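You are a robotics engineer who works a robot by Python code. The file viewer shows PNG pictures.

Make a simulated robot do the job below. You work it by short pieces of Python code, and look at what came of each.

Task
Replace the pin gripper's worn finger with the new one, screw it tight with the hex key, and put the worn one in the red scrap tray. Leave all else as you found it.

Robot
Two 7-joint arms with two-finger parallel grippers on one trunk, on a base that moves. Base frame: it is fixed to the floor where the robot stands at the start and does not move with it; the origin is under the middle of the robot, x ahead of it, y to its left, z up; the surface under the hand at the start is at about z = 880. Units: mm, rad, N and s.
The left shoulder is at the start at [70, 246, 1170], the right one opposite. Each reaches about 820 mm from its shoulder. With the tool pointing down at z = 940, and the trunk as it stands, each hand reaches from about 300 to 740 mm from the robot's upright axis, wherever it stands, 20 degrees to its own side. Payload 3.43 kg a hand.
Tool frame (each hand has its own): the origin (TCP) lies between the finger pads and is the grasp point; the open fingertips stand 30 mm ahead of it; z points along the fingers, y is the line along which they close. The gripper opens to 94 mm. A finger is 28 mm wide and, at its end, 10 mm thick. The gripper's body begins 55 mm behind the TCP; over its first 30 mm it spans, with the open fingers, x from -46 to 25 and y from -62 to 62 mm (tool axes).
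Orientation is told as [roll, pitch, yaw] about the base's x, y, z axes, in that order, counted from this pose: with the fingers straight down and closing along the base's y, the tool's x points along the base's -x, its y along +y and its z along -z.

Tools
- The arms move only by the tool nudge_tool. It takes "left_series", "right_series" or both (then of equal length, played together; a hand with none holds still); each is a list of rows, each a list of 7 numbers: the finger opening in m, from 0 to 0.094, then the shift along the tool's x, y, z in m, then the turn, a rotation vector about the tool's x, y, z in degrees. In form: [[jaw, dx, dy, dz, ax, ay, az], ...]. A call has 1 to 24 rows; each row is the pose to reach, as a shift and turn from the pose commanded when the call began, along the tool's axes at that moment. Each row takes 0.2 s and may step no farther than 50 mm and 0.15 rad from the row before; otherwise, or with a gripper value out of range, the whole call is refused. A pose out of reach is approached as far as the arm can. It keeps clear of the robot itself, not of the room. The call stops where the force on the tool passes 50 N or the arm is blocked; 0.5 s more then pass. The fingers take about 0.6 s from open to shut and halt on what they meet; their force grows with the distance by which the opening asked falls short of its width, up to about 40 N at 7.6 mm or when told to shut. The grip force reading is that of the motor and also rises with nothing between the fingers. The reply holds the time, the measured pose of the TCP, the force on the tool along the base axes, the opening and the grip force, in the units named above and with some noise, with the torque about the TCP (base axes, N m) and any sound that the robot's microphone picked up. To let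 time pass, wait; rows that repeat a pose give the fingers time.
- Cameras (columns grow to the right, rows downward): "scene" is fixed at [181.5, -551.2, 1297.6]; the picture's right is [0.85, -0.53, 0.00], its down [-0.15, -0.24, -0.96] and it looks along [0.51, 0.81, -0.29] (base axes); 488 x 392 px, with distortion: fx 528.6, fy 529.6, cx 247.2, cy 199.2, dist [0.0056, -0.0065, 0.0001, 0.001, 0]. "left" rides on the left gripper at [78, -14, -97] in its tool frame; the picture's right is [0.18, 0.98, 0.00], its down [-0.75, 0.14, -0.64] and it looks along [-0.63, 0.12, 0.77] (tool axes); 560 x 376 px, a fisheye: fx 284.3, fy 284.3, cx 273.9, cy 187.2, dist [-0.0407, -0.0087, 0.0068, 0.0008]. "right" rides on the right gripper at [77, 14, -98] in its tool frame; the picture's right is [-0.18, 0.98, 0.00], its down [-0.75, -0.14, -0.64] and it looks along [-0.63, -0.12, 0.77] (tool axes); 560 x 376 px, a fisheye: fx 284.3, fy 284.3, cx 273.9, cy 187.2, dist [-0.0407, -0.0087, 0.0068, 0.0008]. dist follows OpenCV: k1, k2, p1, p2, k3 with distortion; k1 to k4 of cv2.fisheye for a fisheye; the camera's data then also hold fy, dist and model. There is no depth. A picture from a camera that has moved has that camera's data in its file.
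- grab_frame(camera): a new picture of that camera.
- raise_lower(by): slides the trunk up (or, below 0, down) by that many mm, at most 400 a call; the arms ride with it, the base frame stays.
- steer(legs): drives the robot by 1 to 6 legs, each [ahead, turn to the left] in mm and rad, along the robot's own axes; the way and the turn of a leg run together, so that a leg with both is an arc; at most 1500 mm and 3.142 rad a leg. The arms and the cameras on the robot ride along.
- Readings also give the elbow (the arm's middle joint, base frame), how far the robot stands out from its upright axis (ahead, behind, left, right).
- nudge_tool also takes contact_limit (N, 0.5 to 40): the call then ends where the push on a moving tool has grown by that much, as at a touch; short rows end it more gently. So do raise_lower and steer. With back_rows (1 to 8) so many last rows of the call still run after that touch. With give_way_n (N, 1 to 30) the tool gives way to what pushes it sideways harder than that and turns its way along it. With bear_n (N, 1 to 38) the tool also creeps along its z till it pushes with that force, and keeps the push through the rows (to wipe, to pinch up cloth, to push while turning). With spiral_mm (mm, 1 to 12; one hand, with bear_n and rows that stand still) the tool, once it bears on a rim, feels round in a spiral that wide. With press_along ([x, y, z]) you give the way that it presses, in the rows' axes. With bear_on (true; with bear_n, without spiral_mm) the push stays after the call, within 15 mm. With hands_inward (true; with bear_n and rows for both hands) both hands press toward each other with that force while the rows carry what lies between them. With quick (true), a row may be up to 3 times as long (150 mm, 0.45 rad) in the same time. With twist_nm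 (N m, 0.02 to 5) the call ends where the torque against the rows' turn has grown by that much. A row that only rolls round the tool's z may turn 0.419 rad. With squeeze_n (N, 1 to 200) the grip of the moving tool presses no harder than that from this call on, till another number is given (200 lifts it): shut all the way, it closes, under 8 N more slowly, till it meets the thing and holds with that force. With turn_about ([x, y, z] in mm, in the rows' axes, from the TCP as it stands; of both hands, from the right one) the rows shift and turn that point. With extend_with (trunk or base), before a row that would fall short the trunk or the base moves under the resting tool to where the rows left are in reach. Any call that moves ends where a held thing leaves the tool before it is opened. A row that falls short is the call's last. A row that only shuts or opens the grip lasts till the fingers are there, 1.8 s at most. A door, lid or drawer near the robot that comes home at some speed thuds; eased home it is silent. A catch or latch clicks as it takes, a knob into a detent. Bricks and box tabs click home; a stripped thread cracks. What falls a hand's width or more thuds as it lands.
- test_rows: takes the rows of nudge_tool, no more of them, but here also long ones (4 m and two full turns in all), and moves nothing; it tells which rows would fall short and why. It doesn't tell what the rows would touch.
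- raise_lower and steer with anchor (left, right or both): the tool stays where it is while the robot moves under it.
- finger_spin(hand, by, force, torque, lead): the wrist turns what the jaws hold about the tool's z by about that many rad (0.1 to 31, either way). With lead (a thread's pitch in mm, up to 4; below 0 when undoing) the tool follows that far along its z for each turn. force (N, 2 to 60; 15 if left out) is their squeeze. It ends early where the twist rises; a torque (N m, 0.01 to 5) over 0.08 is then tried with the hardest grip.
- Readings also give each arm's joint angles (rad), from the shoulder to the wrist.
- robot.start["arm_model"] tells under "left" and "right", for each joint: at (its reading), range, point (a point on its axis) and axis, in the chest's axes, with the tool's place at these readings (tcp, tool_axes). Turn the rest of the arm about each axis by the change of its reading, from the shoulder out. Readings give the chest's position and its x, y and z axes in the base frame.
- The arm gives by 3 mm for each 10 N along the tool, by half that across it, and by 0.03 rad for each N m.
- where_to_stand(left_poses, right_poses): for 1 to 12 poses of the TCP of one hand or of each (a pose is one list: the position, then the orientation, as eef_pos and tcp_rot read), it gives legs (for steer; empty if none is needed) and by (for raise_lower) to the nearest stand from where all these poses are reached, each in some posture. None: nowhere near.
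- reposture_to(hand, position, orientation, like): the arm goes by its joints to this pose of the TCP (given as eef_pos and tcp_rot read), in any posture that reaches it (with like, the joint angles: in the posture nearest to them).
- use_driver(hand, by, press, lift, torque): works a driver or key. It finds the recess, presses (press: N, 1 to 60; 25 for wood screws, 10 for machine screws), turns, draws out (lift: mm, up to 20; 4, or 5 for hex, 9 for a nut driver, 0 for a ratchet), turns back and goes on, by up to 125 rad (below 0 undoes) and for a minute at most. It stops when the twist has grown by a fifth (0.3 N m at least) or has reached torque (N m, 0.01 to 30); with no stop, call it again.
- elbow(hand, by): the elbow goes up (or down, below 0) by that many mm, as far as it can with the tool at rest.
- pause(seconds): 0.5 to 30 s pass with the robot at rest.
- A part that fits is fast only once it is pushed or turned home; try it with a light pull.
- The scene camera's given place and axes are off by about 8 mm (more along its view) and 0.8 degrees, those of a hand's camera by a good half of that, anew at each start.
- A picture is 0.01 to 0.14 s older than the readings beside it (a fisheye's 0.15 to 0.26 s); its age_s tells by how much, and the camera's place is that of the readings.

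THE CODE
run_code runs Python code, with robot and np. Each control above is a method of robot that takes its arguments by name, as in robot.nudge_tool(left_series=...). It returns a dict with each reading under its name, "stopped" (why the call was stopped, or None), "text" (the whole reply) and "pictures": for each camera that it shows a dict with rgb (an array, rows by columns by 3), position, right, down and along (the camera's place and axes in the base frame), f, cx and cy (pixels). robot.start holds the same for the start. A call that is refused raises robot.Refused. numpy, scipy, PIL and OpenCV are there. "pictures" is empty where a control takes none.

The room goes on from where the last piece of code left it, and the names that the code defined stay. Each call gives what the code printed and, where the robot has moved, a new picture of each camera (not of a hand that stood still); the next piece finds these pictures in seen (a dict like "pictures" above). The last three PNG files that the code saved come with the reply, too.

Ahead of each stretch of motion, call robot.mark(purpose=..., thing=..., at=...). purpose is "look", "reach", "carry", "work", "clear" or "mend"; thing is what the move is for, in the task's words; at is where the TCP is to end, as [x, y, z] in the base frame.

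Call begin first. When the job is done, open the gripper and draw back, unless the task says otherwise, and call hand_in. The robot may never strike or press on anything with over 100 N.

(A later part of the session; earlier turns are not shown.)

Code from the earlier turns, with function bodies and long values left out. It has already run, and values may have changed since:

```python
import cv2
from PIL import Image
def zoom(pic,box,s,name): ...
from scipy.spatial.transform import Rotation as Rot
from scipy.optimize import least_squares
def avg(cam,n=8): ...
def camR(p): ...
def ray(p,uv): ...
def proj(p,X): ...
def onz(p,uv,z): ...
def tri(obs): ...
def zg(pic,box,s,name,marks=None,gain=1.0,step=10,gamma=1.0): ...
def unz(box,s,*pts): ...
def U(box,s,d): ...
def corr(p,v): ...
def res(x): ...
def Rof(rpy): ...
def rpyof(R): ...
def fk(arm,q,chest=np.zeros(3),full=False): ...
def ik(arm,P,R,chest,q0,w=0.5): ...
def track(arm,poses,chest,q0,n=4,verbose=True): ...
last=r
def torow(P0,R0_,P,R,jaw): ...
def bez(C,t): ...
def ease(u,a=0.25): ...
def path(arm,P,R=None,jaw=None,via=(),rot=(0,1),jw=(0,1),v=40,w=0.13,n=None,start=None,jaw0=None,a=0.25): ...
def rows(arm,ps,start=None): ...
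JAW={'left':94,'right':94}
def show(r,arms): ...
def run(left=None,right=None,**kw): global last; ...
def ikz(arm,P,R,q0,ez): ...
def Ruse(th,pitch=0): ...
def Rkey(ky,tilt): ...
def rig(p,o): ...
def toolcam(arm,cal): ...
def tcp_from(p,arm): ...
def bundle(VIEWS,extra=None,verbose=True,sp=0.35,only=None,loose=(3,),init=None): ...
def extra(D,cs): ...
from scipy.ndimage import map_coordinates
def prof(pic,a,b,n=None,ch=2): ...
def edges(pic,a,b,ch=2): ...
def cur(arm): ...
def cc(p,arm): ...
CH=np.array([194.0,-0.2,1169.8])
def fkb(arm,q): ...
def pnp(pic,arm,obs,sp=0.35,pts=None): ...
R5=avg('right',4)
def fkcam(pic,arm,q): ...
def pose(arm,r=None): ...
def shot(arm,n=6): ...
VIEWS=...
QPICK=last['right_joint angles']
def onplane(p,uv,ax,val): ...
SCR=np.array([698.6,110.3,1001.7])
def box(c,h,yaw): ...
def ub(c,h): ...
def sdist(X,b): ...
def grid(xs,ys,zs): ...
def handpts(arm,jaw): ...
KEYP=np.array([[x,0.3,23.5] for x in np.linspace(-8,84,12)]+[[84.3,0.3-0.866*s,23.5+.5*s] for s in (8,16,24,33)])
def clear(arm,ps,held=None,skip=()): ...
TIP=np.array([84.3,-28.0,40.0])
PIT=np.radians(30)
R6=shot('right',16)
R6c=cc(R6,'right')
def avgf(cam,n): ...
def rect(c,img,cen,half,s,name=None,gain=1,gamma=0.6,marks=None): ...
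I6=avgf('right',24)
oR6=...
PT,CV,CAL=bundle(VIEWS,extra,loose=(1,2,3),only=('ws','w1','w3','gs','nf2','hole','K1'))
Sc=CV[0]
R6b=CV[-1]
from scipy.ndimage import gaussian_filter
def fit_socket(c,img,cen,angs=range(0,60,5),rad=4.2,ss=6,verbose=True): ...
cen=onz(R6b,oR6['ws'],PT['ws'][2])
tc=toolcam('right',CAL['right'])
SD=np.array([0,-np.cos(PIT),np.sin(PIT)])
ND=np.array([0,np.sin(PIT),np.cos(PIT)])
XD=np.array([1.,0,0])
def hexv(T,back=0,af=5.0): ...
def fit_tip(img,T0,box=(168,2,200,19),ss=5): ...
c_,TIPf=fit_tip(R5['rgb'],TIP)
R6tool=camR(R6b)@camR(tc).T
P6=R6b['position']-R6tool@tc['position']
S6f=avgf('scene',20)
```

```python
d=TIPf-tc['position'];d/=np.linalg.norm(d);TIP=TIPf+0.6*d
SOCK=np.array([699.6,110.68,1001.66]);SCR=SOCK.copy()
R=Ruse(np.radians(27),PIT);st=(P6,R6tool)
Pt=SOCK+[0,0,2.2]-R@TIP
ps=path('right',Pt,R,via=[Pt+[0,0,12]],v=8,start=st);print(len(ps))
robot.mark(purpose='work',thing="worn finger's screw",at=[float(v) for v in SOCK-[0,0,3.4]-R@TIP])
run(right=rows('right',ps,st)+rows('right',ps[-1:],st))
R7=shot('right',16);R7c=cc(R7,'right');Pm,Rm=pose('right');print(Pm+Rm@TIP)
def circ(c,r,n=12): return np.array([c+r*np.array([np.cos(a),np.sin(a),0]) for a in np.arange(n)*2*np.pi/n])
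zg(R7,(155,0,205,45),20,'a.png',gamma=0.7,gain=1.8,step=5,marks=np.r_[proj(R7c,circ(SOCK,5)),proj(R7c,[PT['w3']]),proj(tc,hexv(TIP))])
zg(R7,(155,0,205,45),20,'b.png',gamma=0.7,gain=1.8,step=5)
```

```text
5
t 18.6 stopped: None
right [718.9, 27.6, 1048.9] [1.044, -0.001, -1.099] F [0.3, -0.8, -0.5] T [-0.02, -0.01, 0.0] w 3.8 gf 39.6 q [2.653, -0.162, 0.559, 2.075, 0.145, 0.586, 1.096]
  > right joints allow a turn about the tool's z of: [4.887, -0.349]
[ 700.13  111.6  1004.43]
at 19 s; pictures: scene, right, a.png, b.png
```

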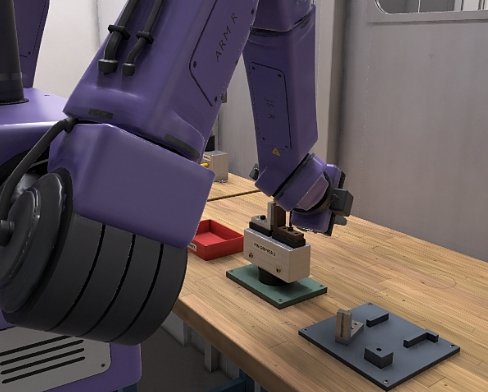

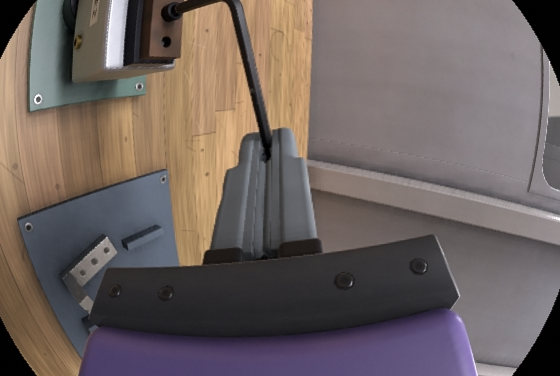

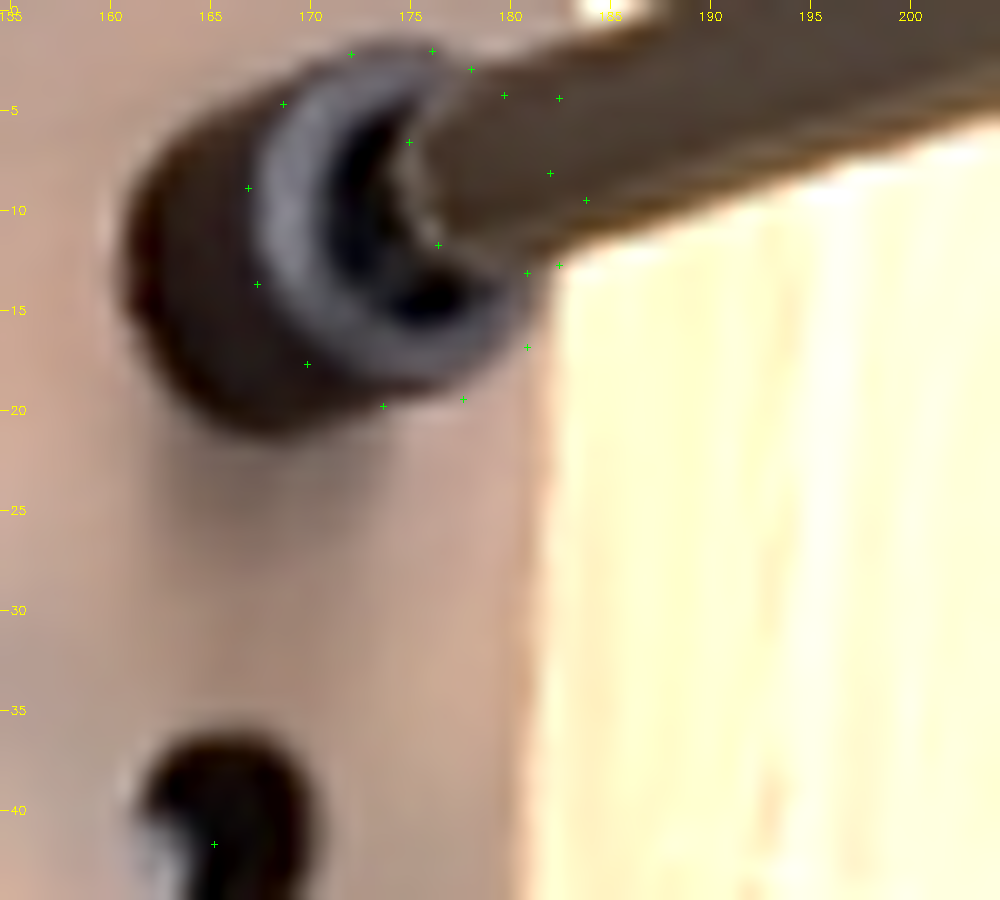

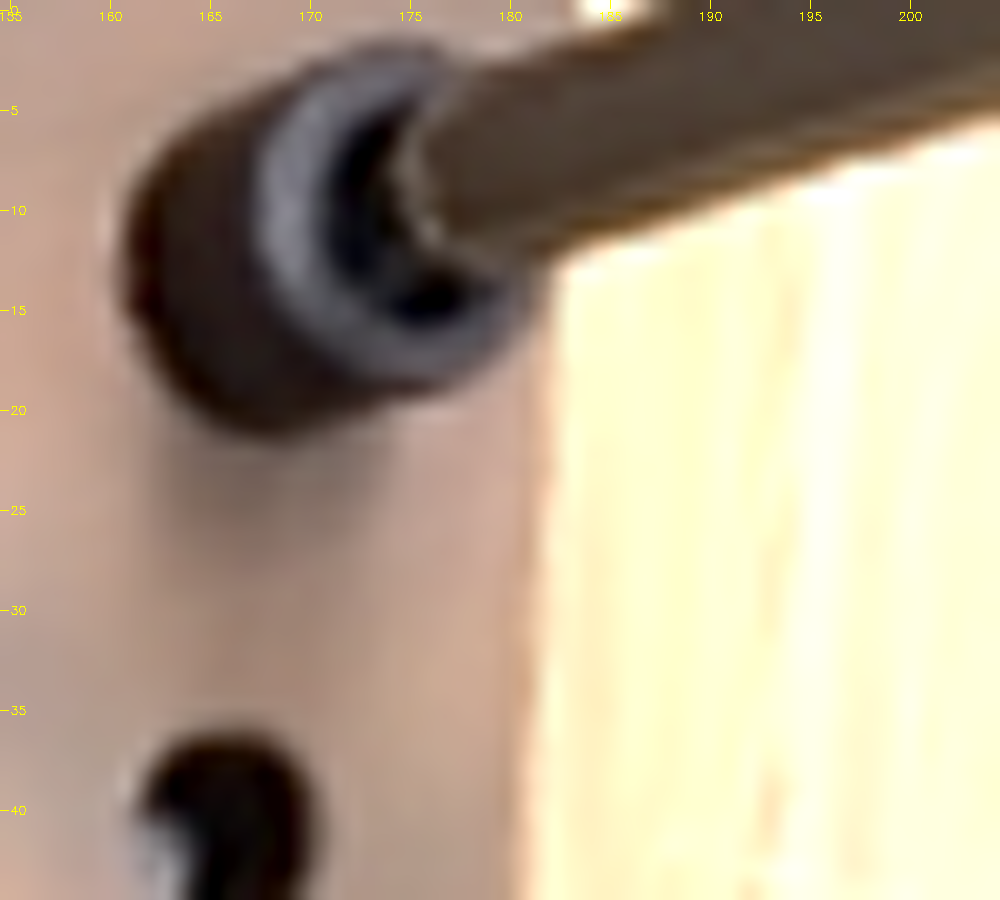

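```python
us=proj(R7c,SOCK)+[0.1,-0.7];Sv=onz(R7c,us,SOCK[2]);T=Pm+Rm@TIP;print(us,Sv,T,Sv-T)
e=(Sv-T)*[1,1,0]
st=(Pm,Rm)
ps=[(Pm+e+[0,0,-dz],Rm,0) for dz in (0.6,1.4,2.2,3,3.8,4.6,5.4,6.2,7,7.8)]
run(right=rows('right',ps,st),contact_limit=2.5)
def look_r(name='a.png',S=None,extra=None):
    global Rn,Rnc
    Rn=shot('right',12);Rnc=cc(Rn,'right');Pm,Rm=pose('right');print('tip',Pm+Rm@TIP,'th',np.degrees(np.arctan2(Rm[1,2],Rm[0,2])))
    zg(Rn,(155,0,255,50),12,name,gamma=0.7,gain=1.6,step=5,marks=np.r_[proj(Rnc,circ(SOCK if S is None else S,5)),proj(tc,hexv(TIP))])
look_r()
```

```text
[174.95  10.13] [ 699.6   111.08 1001.66] [ 700.13  111.6  1004.43] [-0.53 -0.53 -2.77]
t 20.9 stopped: stopped in row 9 (right hand): the force on the tool changed by as much as was asked; the commanded pose now lies on the row's line, as far along as the tool got
right [718.4, 26.3, 1044.9] [1.048, 0.004, -1.102] F [0.1, -0.4, 1.9] T [0.16, 0.0, -0.01] w 3.8 gf 39.6 q [2.639, -0.161, 0.557, 2.079, 0.133, 0.604, 1.094]
  > right joints allow a turn about the tool's z of: [4.887, -0.349]
  > stopped in row 9 (right hand): the force on the tool changed by as much as was asked; the commanded pose now lies on the row's line, as far along as the tool got
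tip [699.25 110.51 999.48] th 27.050349503924604
at 21 s; pictures: scene, right, a.png
```

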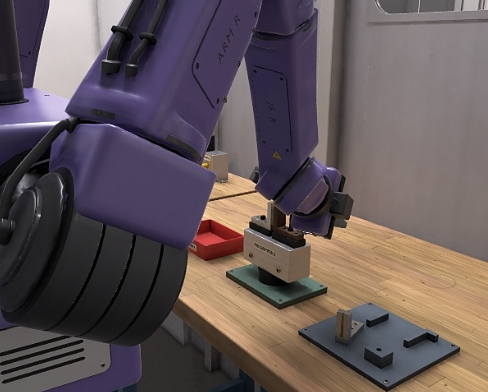

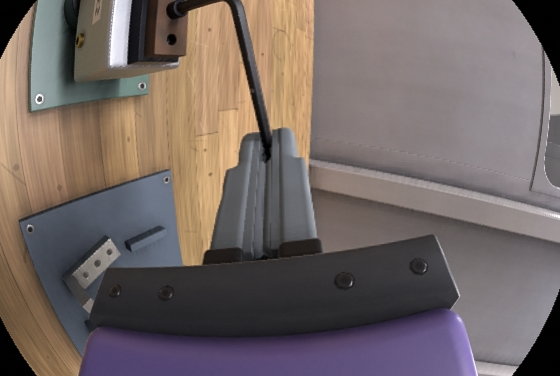

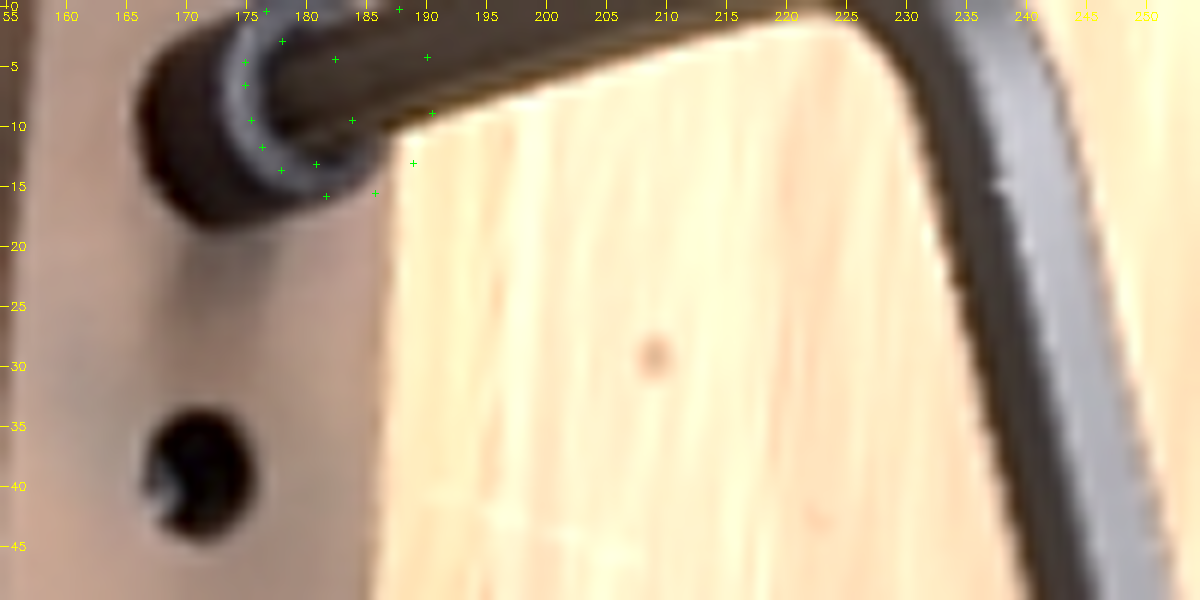

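```python
def track_pt(ref,uref,new,uguess,h=6):
    A=ref['rgb'].mean(2);B=new['rgb'].mean(2);g=np.mgrid[-h:h+1,-h:h+1].reshape(2,-1).astype(float)
    a=map_coordinates(A,[g[0]+uref[1],g[1]+uref[0]],order=1,mode='nearest')
    def f(u):
        b=map_coordinates(B,[g[0]+u[1],g[1]+u[0]],order=1,mode='nearest');M=np.c_[b,np.ones_like(b)]
        return M@np.linalg.lstsq(M,a,rcond=None)[0]-a
    s=least_squares(f,np.array(uguess,float),diff_step=1e-3);return s.x
def blob(pic,u,r=5,dark=True,it=4):
    I=pic['rgb'].mean(2);u=np.array(u,float)
    for _ in range(it):
        y,x=np.mgrid[max(int(u[1]-r-1),0):int(u[1]+r+2),max(int(u[0]-r-1),0):int(u[0]+r+2)];v=I[y,x];m=np.hypot(x-u[0],y-u[1])<=r
        w=np.clip((np.percentile(v[m],60)-v) if dark else (v-np.percentile(v[m],40)),0,None)*m;u=np.array([(w*x).sum(),(w*y).sum()])/w.sum()
    return u
def relocal(new,ref,refc,oref,keys,arm='right'):
    nc=cc(new,arm);o={k:track_pt(ref,oref[k],new,proj(nc,PT[k])) for k in keys}
    return pnp(new,arm,o),o
ks=['G4','G3','K1','K2','w3','nf2','nf3']
for nm,im in (('R7',R7),('Rn',Rn)):
    (c,P,R),o=relocal(im,R6,R6b,oR6,ks);print(nm,'tip',P+R@TIP,'sock px',proj(c,SOCK),{k:np.round(proj(c,PT[k])-o[k],1) for k in o})
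for v in (20,50,80,120):
    c0=238+(v-20)*0.262
    print(v,[np.round(edges(im,(c0-10,v),(c0+10,v),ch=0),2)[:,0] for im in (R6,R7,Rn)])
zg(Rn,(160,0,200,30),25,'a.png',gamma=0.8,gain=2.5,step=5)
```

```text
pnp [-0.19 -0.32  0.57 -0.07 -0.05 -0.02] rms 0.15
R7 tip [ 700.53  111.58 1003.83] sock px [175.01  10.35] {'G4': array([ 0.2, -0.1]), 'G3': array([-0.2,  0.1]), 'K1': array([-0.1,  0.2]), 'K2': array([-0.1,  0.3]), 'w3': array([ 0., -0.]), 'nf2': array([-0. , -0.1]), 'nf3': array([ 0.2, -0.2])}
pnp [ 0.85 -0.77  0.58 -0.07 -0.11  0.18] rms 0.16
Rn tip [700.39 111.14 999.81] sock px [180.56   7.63] {'G4': array([ 0.3, -0.1]), 'G3': array([ 0., -0.]), 'K1': array([-0.1,  0.4]), 'K2': array([-0.1,  0.1]), 'w3': array([0.1, 0. ]), 'nf2': array([-0.3, -0.1]), 'nf3': array([-0. , -0.2])}
20 [array([232.4, 245.6]), array([232.4, 245.6]), array([232.8, 246.4])]
50 [array([238.86, 252.46]), array([239.26, 252.46]), array([240.06, 253.46])]
80 [array([246.52, 259.12]), array([246.52, 259.12]), array([247.12, 259.12])]
120 [array([255.8, 267.6]), array([255.8, 267.6]), array([256. , 267.6])]
at 21 s; pictures: a.png
```

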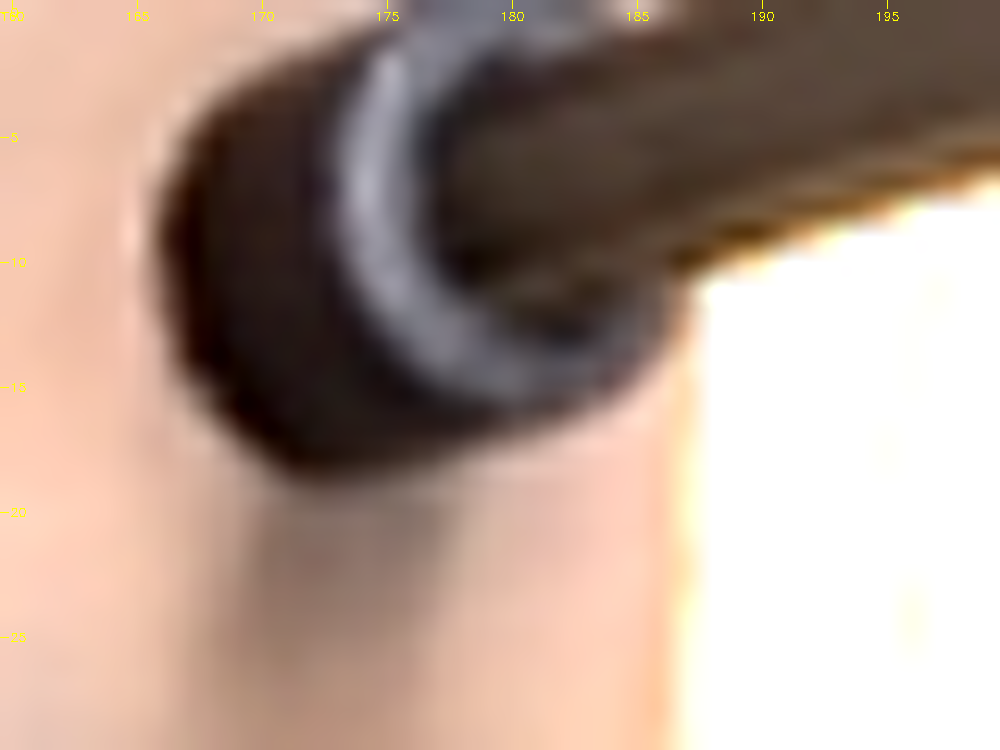

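```python
def orbit(degs,shift=(0,0,0),jaw=0):
    # turn about the upright axis through the tip; shift in base axes
    Pm,Rm=pose('right');up=Rm.T@np.array([0,0,1.]);sh=Rm.T@np.array(shift,float)/1000
    return [[jaw/1000]+[float(v) for v in sh]+[float(v) for v in up*a] for a in degs]
def down(): return [float(v) for v in pose('right')[1].T@np.array([0,0,-1.])]
def ttq(r=None):
    r=r or last;Pm,Rm=pose('right',r);return np.array(r['right_torque'])-np.cross(Rm@TIP/1000,r['right_force'])
hz=np.array([np.cos(np.radians(27)),np.sin(np.radians(27)),0])
run(right=orbit([0,0,1,2,3,4.5,6,7.5,9,10.5,12,13.5,15],-0.6*hz),bear_n=3,press_along=down(),turn_about=[float(v) for v in TIP],twist_nm=0.25)
print('torque about tip',ttq())
look_r()
(c,P,R),o=relocal(Rn,R6,R6b,oR6,ks);print('tip',P+R@TIP,'sock px',proj(c,SOCK))
```

```text
t 24.2 stopped: None
right [740.1, 34.1, 1041.3] [1.054, 0.009, -0.834] F [0.5, 0.1, 3.0] T [0.32, 0.15, -0.04] w 3.9 gf 40.2 q [2.433, 0.103, 0.581, 1.97, -0.248, 0.44, 1.052]
  > right joints allow a turn about the tool's z of: [4.887, -1.222]
torque about tip [0.09 0.05 0.  ]
tip [699.61 110.52 997.48] th 42.43427270752727
pnp [-29.47 -42.85  49.87  -6.23   5.05  -6.87] rms 53.11
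tip [738.49 126.45 937.96] sock px [225.7  -25.37]
at 24 s; pictures: scene, right, a.png
```

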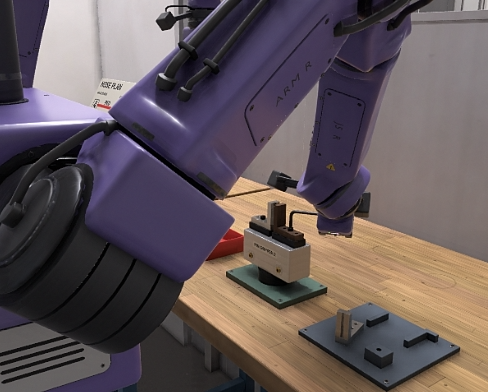

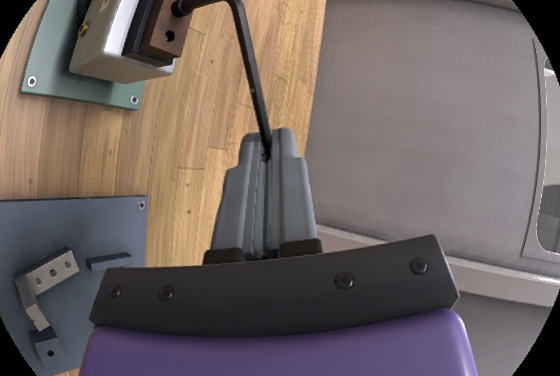

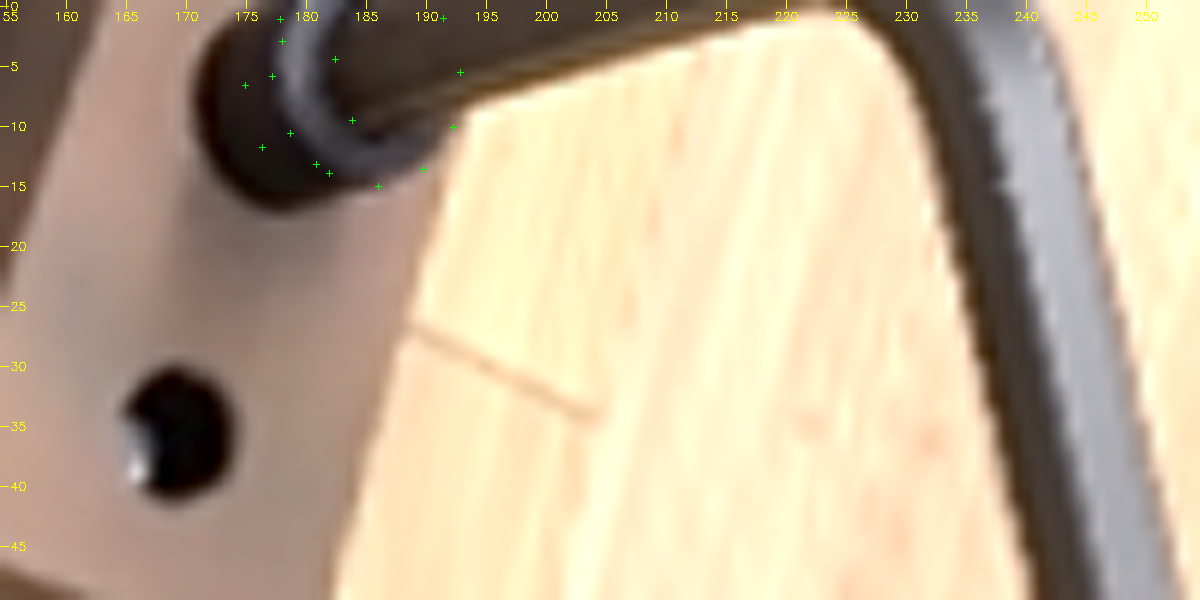

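```python
TL=[float(v) for v in TIP]
run(right=orbit(np.arange(1,21)*1.25),bear_n=3,press_along=down(),turn_about=TL,twist_nm=0.7)
print('torque about tip',ttq())
look_r()
```

```text
t 28.7 stopped: None
right [767.2, 58.3, 1041.5] [1.046, 0.005, -0.401] F [1.0, 0.4, 2.9] T [0.11, 0.14, -0.02] w 3.9 gf 39.7 q [1.941, 0.445, 1.026, 1.648, -0.539, -0.209, 0.922]
  > right joints allow a turn about the tool's z of: [3.491, -4.538]
torque about tip [-0.06 -0.02  0.06]
tip [699.43 110.1  998.16] th 66.888540881721
at 29 s; pictures: scene, right, a.png
```

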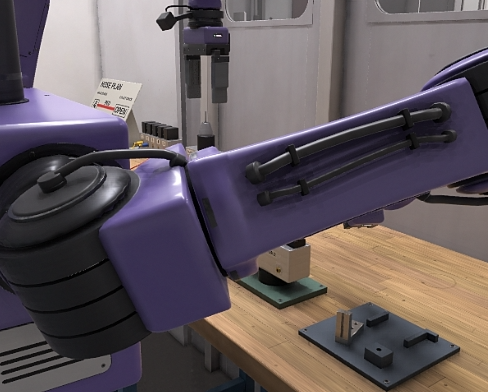

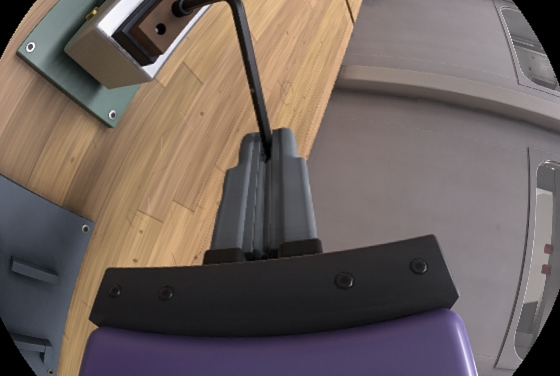

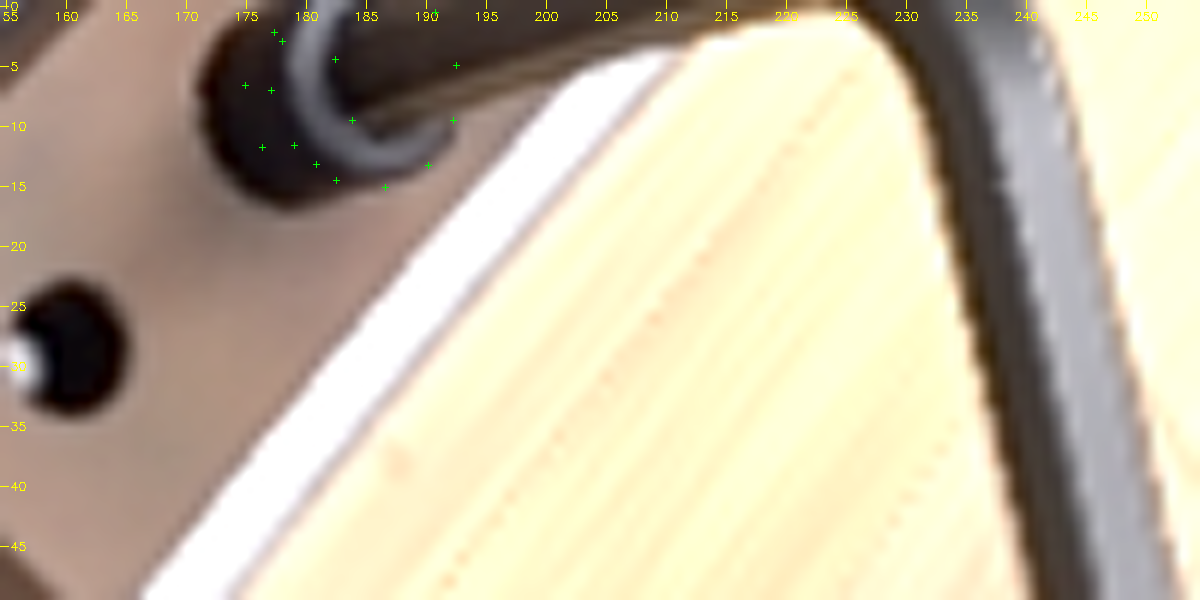

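```python
print(last['text'])
run(right=orbit(np.arange(1,12)*2.0),bear_n=3,press_along=down(),turn_about=TL,twist_nm=0.2)
print('torque about tip',ttq())
look_r()
```

```text
time_s: 28.7
left_eef_pos: [666.3, 348.0, 1226.7]
left_tcp_rot: [0.0, 0.0, -0.006]
left_force: [-0.1, 0.6, 0.1]
left_torque: [0.02, 0.0, -0.01]
left_grip_width: 94.1
left_grip_force: 0.0
left_joint angles: [2.943, -0.052, -0.339, 1.583, 0.62, -1.663, 0.155]
left_elbow: [347.9, 241.0, 1449.0]
right_eef_pos: [767.2, 58.3, 1041.5]
right_tcp_rot: [1.046, 0.005, -0.401]
right_force: [1.0, 0.4, 2.9]
right_torque: [0.11, 0.14, -0.02]
right_grip_width: 3.9
right_grip_force: 39.7
right_joint angles: [1.941, 0.445, 1.026, 1.648, -0.539, -0.209, 0.922]
right_elbow: [520.3, -348.6, 1251.5]
right joints allow a turn about the tool's z of: [3.491, -4.538]
trunk travel left (down, up): [-749.0, 91.0]
robot x, y, heading: [192.4, 0.4, -0.008]
stands out: [600.0, 272.0, 413.0, 425.0]
chest position: [193.0, -1.2, 1168.3]
chest axes: [[1.0, -0.0049, -0.0002], [0.0049, 1.0, 0.0001], [0.0002, -0.0001, 1.0]]
t 31.5 stopped: None
right [782.4, 87.4, 1041.4] [1.048, 0.011, -0.018] F [0.8, -0.1, 4.0] T [0.07, 0.22, -0.1] w 3.9 gf 40.5 q [1.627, 0.325, 1.382, 1.216, -0.293, -0.866, 0.635]
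  > right joints allow a turn about the tool's z of: [2.967, -4.014]
torque about tip [-0.02 -0.08 -0.09]
tip [699.9  109.08 997.68] th 89.11635598085716
at 32 s; pictures: scene, right, a.png
```

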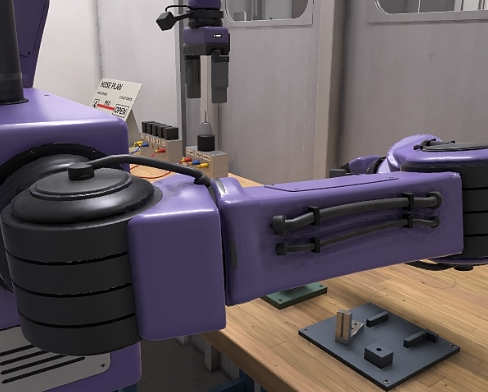

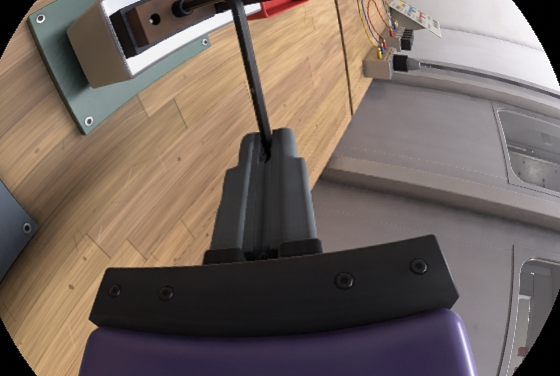

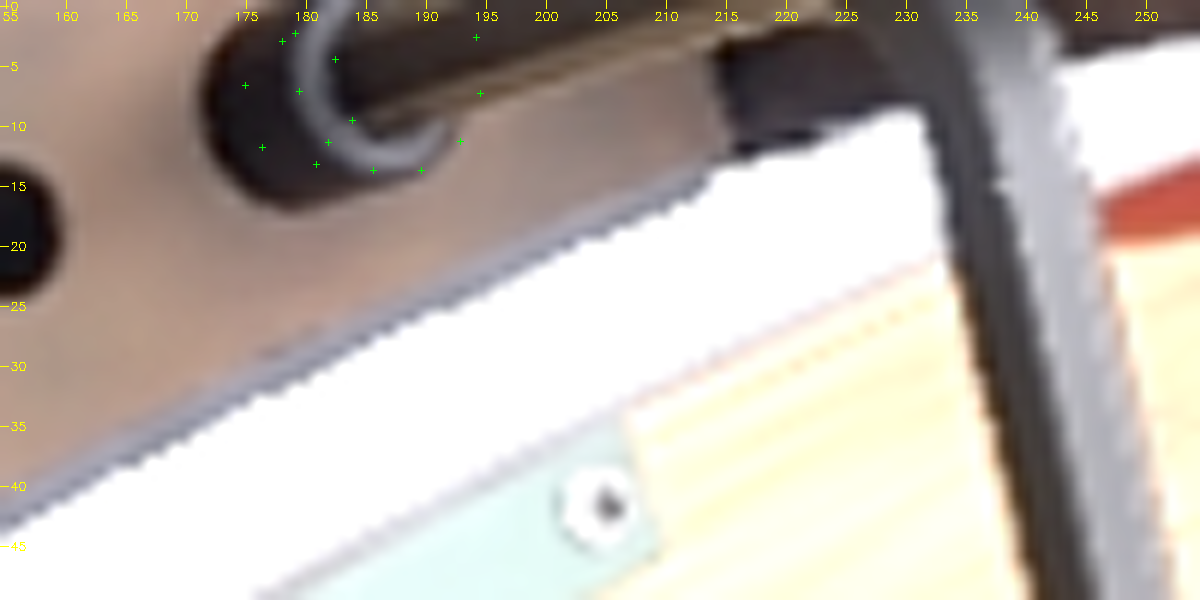

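```python
In=avgf('right',24)
Pm,Rm=pose('right')
cen=onz(Rnc,[186.2,5.3],SOCK[2]);print(cen)
rect(Rnc,In,cen,8,50,'a.png',gain=3,gamma=0.8)
zg({'rgb':In},(168,0,200,22),30,'b.png',gamma=0.8,gain=3,step=5)
```

```text
[ 699.75  110.09 1001.66]
at 32 s; pictures: a.png, b.png
```

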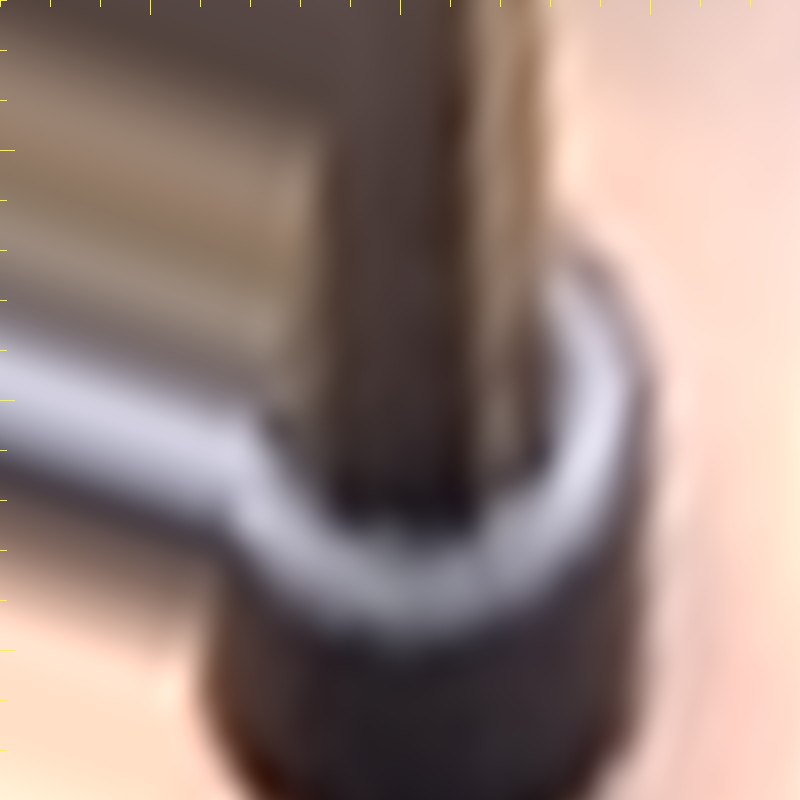

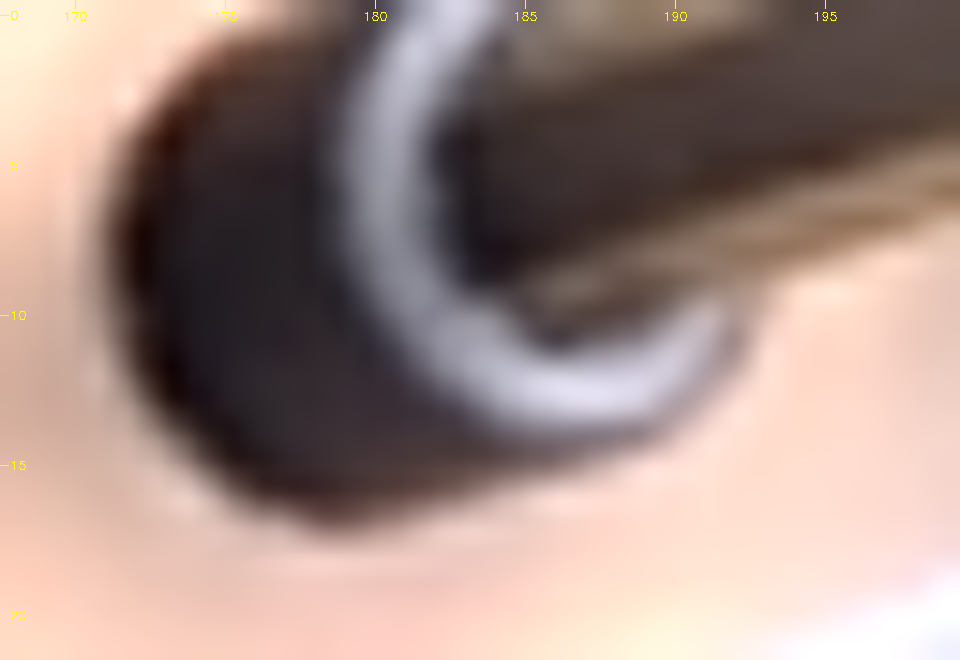

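```python
def Rdown(yawdeg): return Rof([0,0,np.radians(yawdeg)])
def path_yaw(arm,P,yaw,jaw=None,via=(),n=None,start=None,rot=(0,1),jw=(0,1),a=0.25,yaw0=None,jaw0=None,v=40,w=0.145):
    P0,R0_=start or pose(arm);y0=np.degrees(rpyof(R0_)[2])
    if yaw0 is not None: y0+=360*np.round((yaw0-y0)/360)
    tilt=Rot.from_matrix(R0_@Rdown(y0).T).as_rotvec()
    j0=JAW[arm] if jaw0 is None else jaw0;jaw=j0 if jaw is None else jaw;C=[P0]+list(via)+[P]
    def at(u):
        t=ease(u,a);s=np.clip((t-rot[0])/(rot[1]-rot[0]),0,1);sj=np.clip((t-jw[0])/(jw[1]-jw[0]),0,1)
        return bez(C,t),Rot.from_rotvec(tilt*(1-s)).as_matrix()@Rdown(y0+(yaw-y0)*s),j0+(jaw-j0)*sj
    for N in ([n] if n else range(2,60)):
        ps=[at(k/N) for k in range(N+1)]
        if n or all(np.linalg.norm(b[0]-a_[0])<=v and Rot.from_matrix(b[1]@a_[1].T).magnitude()<=w for a_,b in zip(ps,ps[1:])): break
    return ps[1:]
G=SOCK+[0,0,27]
for ys in ([-90,-177],[-90,-177,-200],[90,120],[90,150],[90,183]):
    print(ys,robot.test_rows(left_series=rows('left',[(G+[0,0,60],Rdown(0),18)]+[(G+[0,0,60],Rdown(y),18) for y in ys]))['text'])
_=track('left',[(G,Rdown(y)) for y in (0,-90,-177,-90,0,90,150,183)],CH,last['left_joint angles'])
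Rw=Ruse(np.radians(35),PIT);Pw=np.array([690,-370,1110.])
Pm,Rm=pose('right')
psr=path('right',Pw,Rw,via=[Pm+[0,0,90],Pm+[0,-60,90]],rot=(0.15,1),n=24)
print(robot.test_rows(right_series=rows('right',psr))['text'],clear('right',psr,KEYP))
for p in psr[:8]: print(p[0]+p[1]@TIP)
_=track('right',[p[:2] for p in psr[3::4]],CH,last['right_joint angles'],n=2)
```

```text
[-90, -177] every row is in reach
[-90, -177, -200] left hand would fall short: row 4 (row 4: the arm would meet the robot's body; short by 0.0 mm and 0.244 rad; another posture of the arm reaches the last pose; with extend_with the robot looks for a place from which the rows are in reach)
[90, 120] every row is in reach
[90, 150] left hand would fall short: row 3 (row 3: the arm would meet the robot's body; short by 0.0 mm and 0.07 rad; another posture of the arm reaches the last pose; with extend_with the robot looks for a place from which the rows are in reach)
[90, 183] every row is in reach
   [ 700.  111. 1029.] [ 2.66 -0.35  0.12  1.69  0.61 -1.09  0.38] err 0.0 max 0.0 elbow [ 416.  143. 1396.]
   [ 700.  111. 1029.] [ 2.58 -0.03  0.35  1.69  0.09 -1.07 -0.84] err 0.0 max 0.0 elbow [ 441.  227. 1400.]
   [ 700.  111. 1029.] [ 2.42  0.27  0.64  1.69 -0.36 -1.23 -1.98] err 0.0 max 0.0 elbow [ 470.  306. 1366.]
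   [ 700.  111. 1029.] [ 2.58 -0.04  0.35  1.69  0.09 -1.07 -0.84] err 0.0 max 0.0 elbow [ 441.  225. 1400.]
   [ 700.  111. 1029.] [ 2.66 -0.34  0.12  1.69  0.59 -1.09  0.39] err 0.0 max 0.0 elbow [ 417.  146. 1396.]
   [ 700.  111. 1029.] [ 2.66 -0.35  0.12  1.69  0.61 -1.09  1.95] err 0.0 max 0.0 elbow [ 416.  143. 1396.]
   [ 700.  111. 1029.] [ 2.66 -0.35  0.11  1.71  0.63 -1.08  2.95] err 6.0 max 6.0 elbow [ 415.  143. 1396.]
   [ 700.  111. 1029.] [ 2.71 -0.35  0.    1.93  0.95 -0.86  2.95] err 81.2 max 81.2 elbow [ 404.  146. 1405.]
every row is in reach {'tip': (60.2, 'body', 0), 'fing': (65.5, 'jaws', 0), 'body': (88.8, 'jaws', 0), 'cam': (110.1, 'jaws', 0), 'held': (3.4, 'jaws', 0)}
[699.9  109.08 998.93]
[ 699.9   109.02 1002.59]
[ 699.9   108.75 1008.47]
[ 699.86  107.98 1016.23]
[ 699.76  106.24 1025.42]
[ 699.9   104.34 1035.48]
[ 700.97  103.75 1045.02]
[ 701.96  100.81 1053.18]
   [ 784.   85. 1060.] [ 1.66  0.34  1.38  1.23 -0.29 -0.88  0.67] err 0.0 max 0.0 elbow [ 546. -316. 1190.]
   [ 782.   67. 1097.] [ 1.81  0.44  1.3   1.41 -0.35 -0.71  0.81] err 0.0 max 0.0 elbow [ 532. -344. 1226.]
   [ 772.    7. 1118.] [ 2.07  0.61  1.07  1.7  -0.48 -0.42  1.  ] err 0.0 max 0.0 elbow [ 491. -392. 1279.]
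   [ 749. -112. 1122.] [ 2.47  0.87  0.67  2.   -0.61 -0.26  1.14] err 0.0 max 0.0 elbow [ 408. -456. 1312.]
   [ 709. -287. 1114.] [ 2.73  1.65  0.56  2.14 -1.13 -0.82  1.55] err 0.0 max 0.0 elbow [ 285. -536. 1154.]
   [ 690. -370. 1110.] [ 2.67  1.92  0.75  2.09 -1.08 -1.11  1.5 ] err 0.0 max 0.0 elbow [ 247. -525. 1088.]
at 32 s; pictures: scene
```

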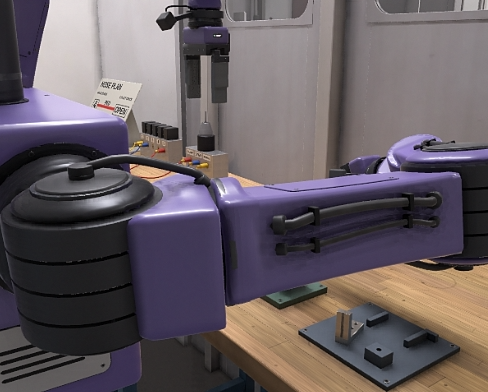

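```python
Rw=Ruse(np.radians(20),PIT);Pw=np.array([810,-310,1120.])
Pm,Rm=pose('right')
psr=path('right',Pw,Rw,via=[Pm+[0,0,110],Pm+[0,-40,90]],rot=(0.15,1),n=24,a=0.2)
Gl=SOCK+[0,0,76]
psl=path_yaw('left',Gl,-177,jaw=18,via=[[690,300,1200],Gl+[0,10,70]],n=24,a=0.1)
print(max(Rot.from_matrix(b[1]@a_[1].T).magnitude() for a_,b in zip(psl,psl[1:])))
def handdist(psl,psr):
    o=[]
    for l,r in zip(psl,psr):
        A=np.vstack(list(handpts('left',l[2]).values()))@l[1].T+l[0];B=np.vstack(list(handpts('right',r[2]).values())+[KEYP])@r[1].T+r[0]
        o.append(np.linalg.norm(A[:,None]-B[None],axis=2).min())
    return np.round(o)
print(handdist(psl,psr),clear('left',psl),clear('right',psr[3:],KEYP))
for p in psr[:6]: print(p[0]+p[1]@TIP)
_=track('right',[p[:2] for p in psr[7::8]],CH,last['right_joint angles'],n=3)
print(robot.test_rows(right_series=rows('right',psr),left_series=rows('left',psl))['text'])
```

```text
0.1427414490899574
[245. 237. 224. 210. 196. 180. 166. 155. 146. 140. 134. 124. 117. 117.
 122. 130. 139. 157. 184. 211. 237. 259. 274. 279.] {'tip': (12.4, 'upr', 23), 'fing': (40.1, 'upr', 23), 'body': (96.1, 'upr', 23), 'cam': (135.2, 'upr', 23)} {'tip': (69.9, 'upr', 0), 'fing': (80.6, 'jaws', 0), 'body': (100.2, 'jaws', 0), 'cam': (130.7, 'jaws', 0), 'held': (27.6, 'upr', 0)}
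[699.9  109.08 999.46]
[ 699.9   109.02 1004.66]
[ 699.91  108.76 1012.88]
[ 699.92  107.99 1023.48]
[ 699.97  106.19 1035.56]
[ 701.4   107.44 1046.72]
   [ 785.   69. 1108.] [ 1.86  0.43  1.26  1.43 -0.38 -0.64  0.87] err 0.0 max 0.0 elbow [ 529. -342. 1241.]
   [ 793.  -72. 1129.] [ 2.51  0.52  0.57  1.88 -0.43 -0.04  1.18] err 0.0 max 0.0 elbow [ 436. -376. 1365.]
   [ 810. -310. 1120.] [ 2.8   0.76  0.09  1.9  -0.46 -0.03  1.15] err 0.0 max 0.0 elbow [ 362. -445. 1359.]
every row is in reach
at 32 s; pictures: scene
```

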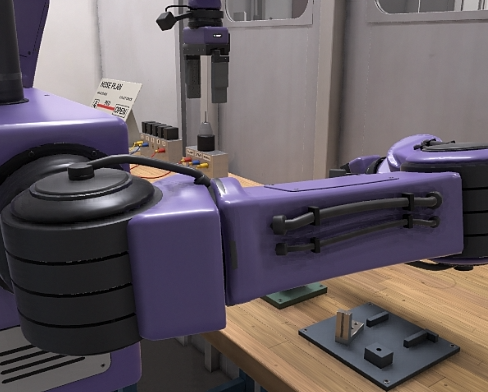

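```python
robot.mark(purpose='clear',thing='hex key',at=[float(v) for v in Pw])
rw=[orbit([a],[0,0,dz])[0] for a,dz in ((-2,0.3),(-3.5,1.2),(-4,3),(-4,6),(-4,10))]
run(right=rw,turn_about=TL,contact_limit=6)
look_r()
if last['stopped'] is None and abs(last['right_force'][2])<2:
    Pm,Rm=pose('right')
    psr=path('right',Pw,Rw,via=[Pm+[0,0,95],Pm+[0,-40,80]],rot=(0.12,1),n=24,a=0.2)
    robot.mark(purpose='reach',thing="worn finger's screw",at=[float(v) for v in G])
    run(right=rows('right',psr),left=rows('left',psl))
    print(last['right_elbow'],last['left_elbow'],pose('left')[0])
    L3=shot('left',24);L3c=cc(L3,'left')
    zg(L3,(150,0,400,220),5,'b.png',gamma=0.7,marks=proj(L3c,[SOCK,PT['w1'],PT['w3'],PT['gs']]))
```

```text
t 33.0 stopped: None
right [779.7, 82.6, 1049.9] [1.044, 0.003, -0.089] F [-0.4, 0.1, -1.1] T [-0.05, 0.0, 0.03] w 3.7 gf 39.7 q [1.684, 0.37, 1.337, 1.314, -0.337, -0.752, 0.684]
  > right joints allow a turn about the tool's z of: [2.967, -4.189]
tip [ 698.85  109.69 1006.43] th 85.05634419635932
t 38.3 stopped: None
left [698.5, 111.5, 1075.3] [-0.004, 0.001, -3.093] F [-0.1, 0.0, 0.1] T [0.0, 0.0, -0.05] w 18.3 gf 0.0 q [2.525, 0.248, 0.613, 1.667, -0.213, -1.33, -2.014]
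right [809.6, -311.6, 1120.9] [1.047, -0.001, -1.227] F [0.4, 0.7, 0.9] T [-0.01, -0.02, 0.01] w 3.7 gf 40.1 q [2.796, 0.757, 0.101, 1.901, -0.45, -0.03, 1.15]
  > left joints allow a turn about the tool's z of: [2.269, -2.618]
  > right joints allow a turn about the tool's z of: [3.491, -5.061]
[361.5, -445.4, 1359.0] [447.6, 298.4, 1388.1] [ 698.97  110.84 1076.04]
at 38 s; pictures: scene, right, left, a.png, b.png
```

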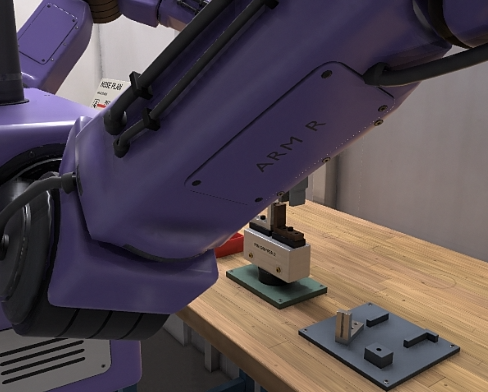

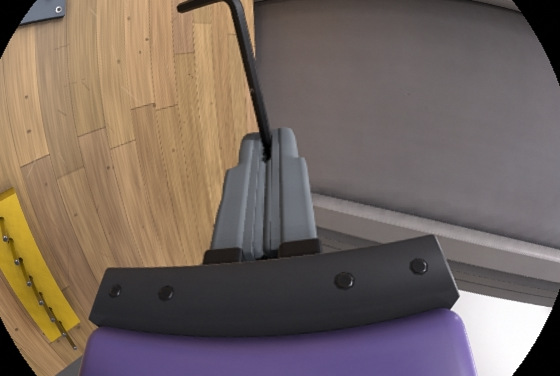

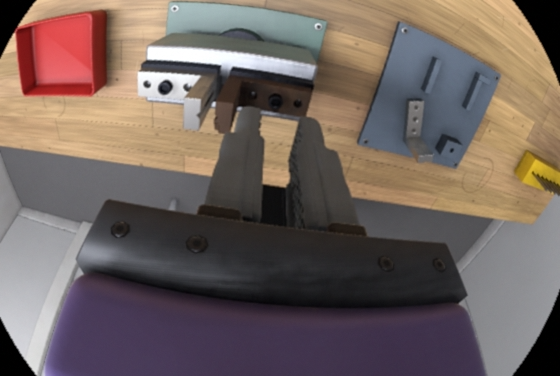

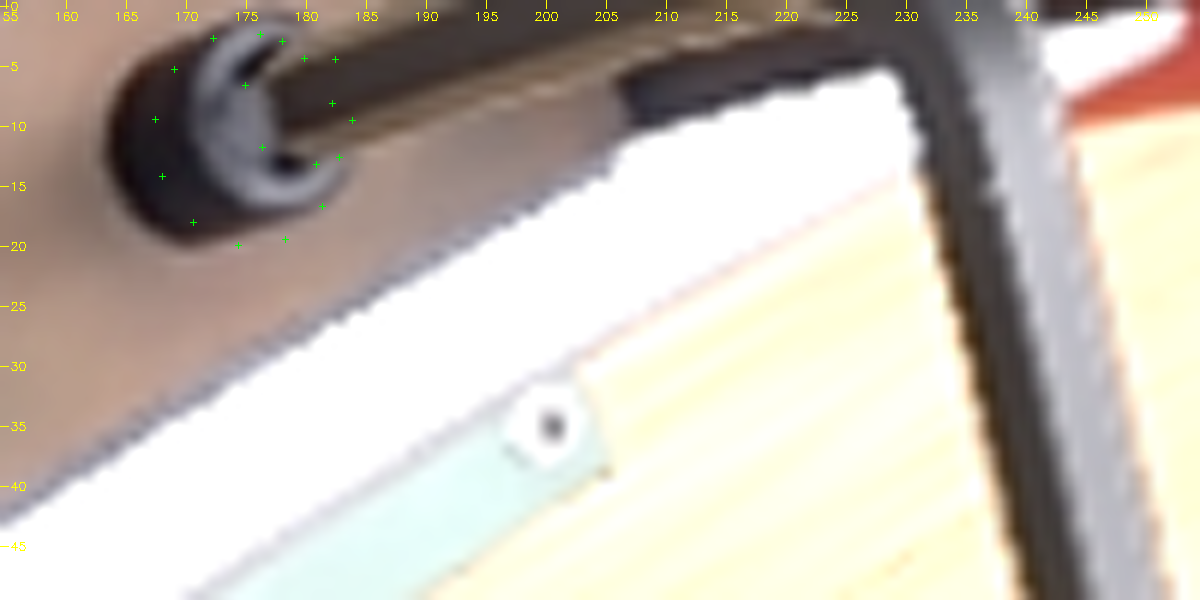

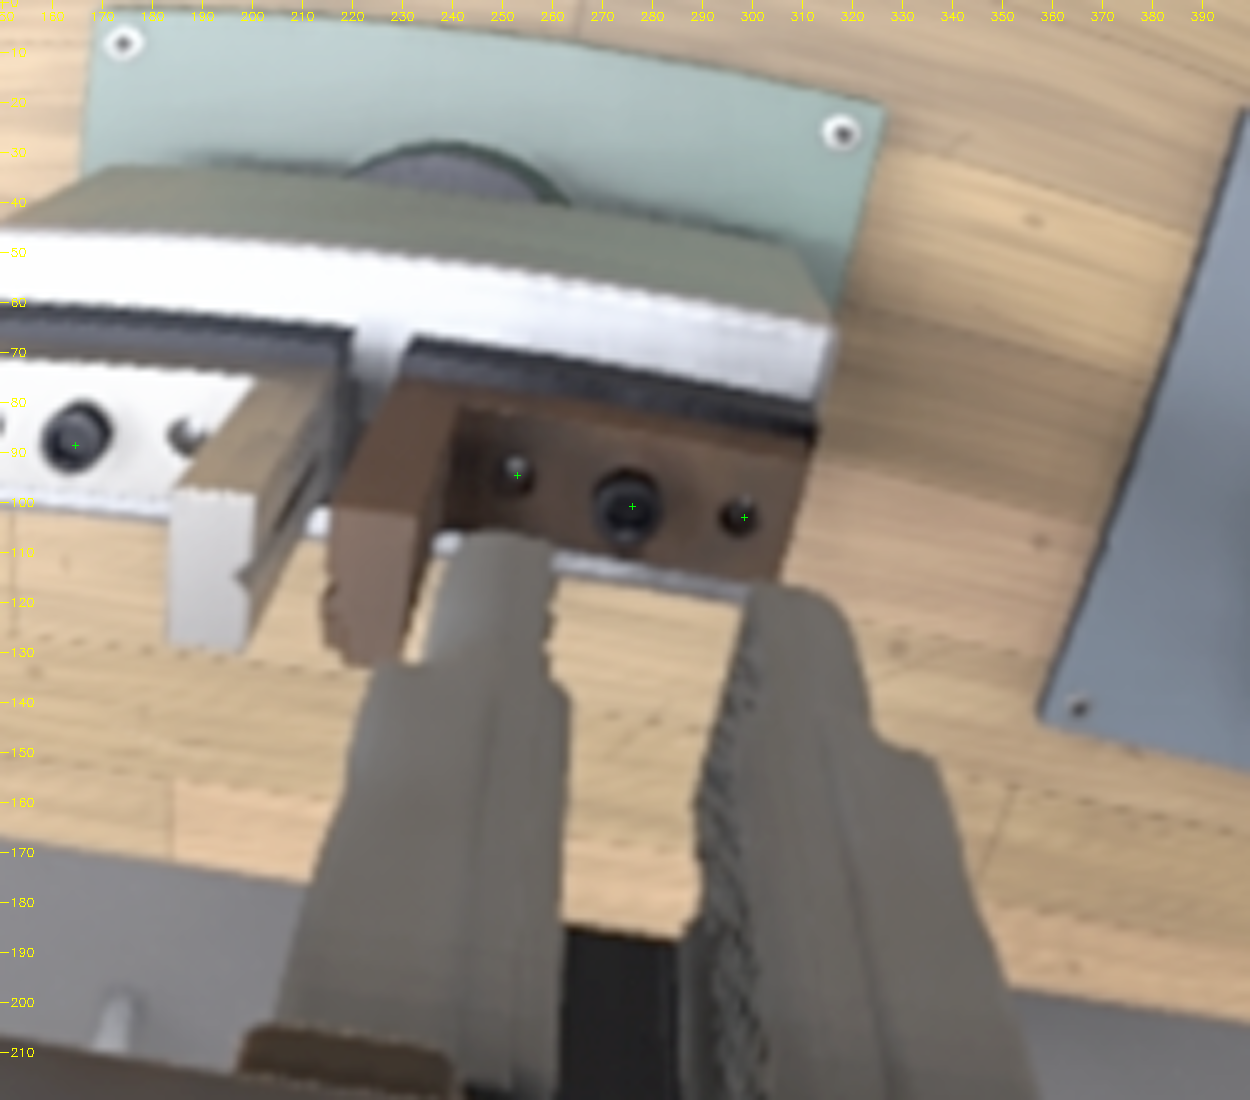

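```python
print(last['trunk travel left (down, up)'],last['chest position'],last['chest axes'])
zg(L3,(240,75,330,135),14,'a.png',gamma=0.7,gain=1.5,step=5)
zg(L3,(345,10,510,180),6,'b.png',gamma=0.7)
zg(L3,(0,0,200,140),6,'c.png',gamma=0.9)
```

```text
[-749.0, 91.0] [192.9, -0.9, 1168.1] [[1.0, -0.0049, -0.0001], [0.0049, 1.0, -0.0002], [0.0001, 0.0002, 1.0]]
at 38 s; pictures: a.png, b.png, c.png
```

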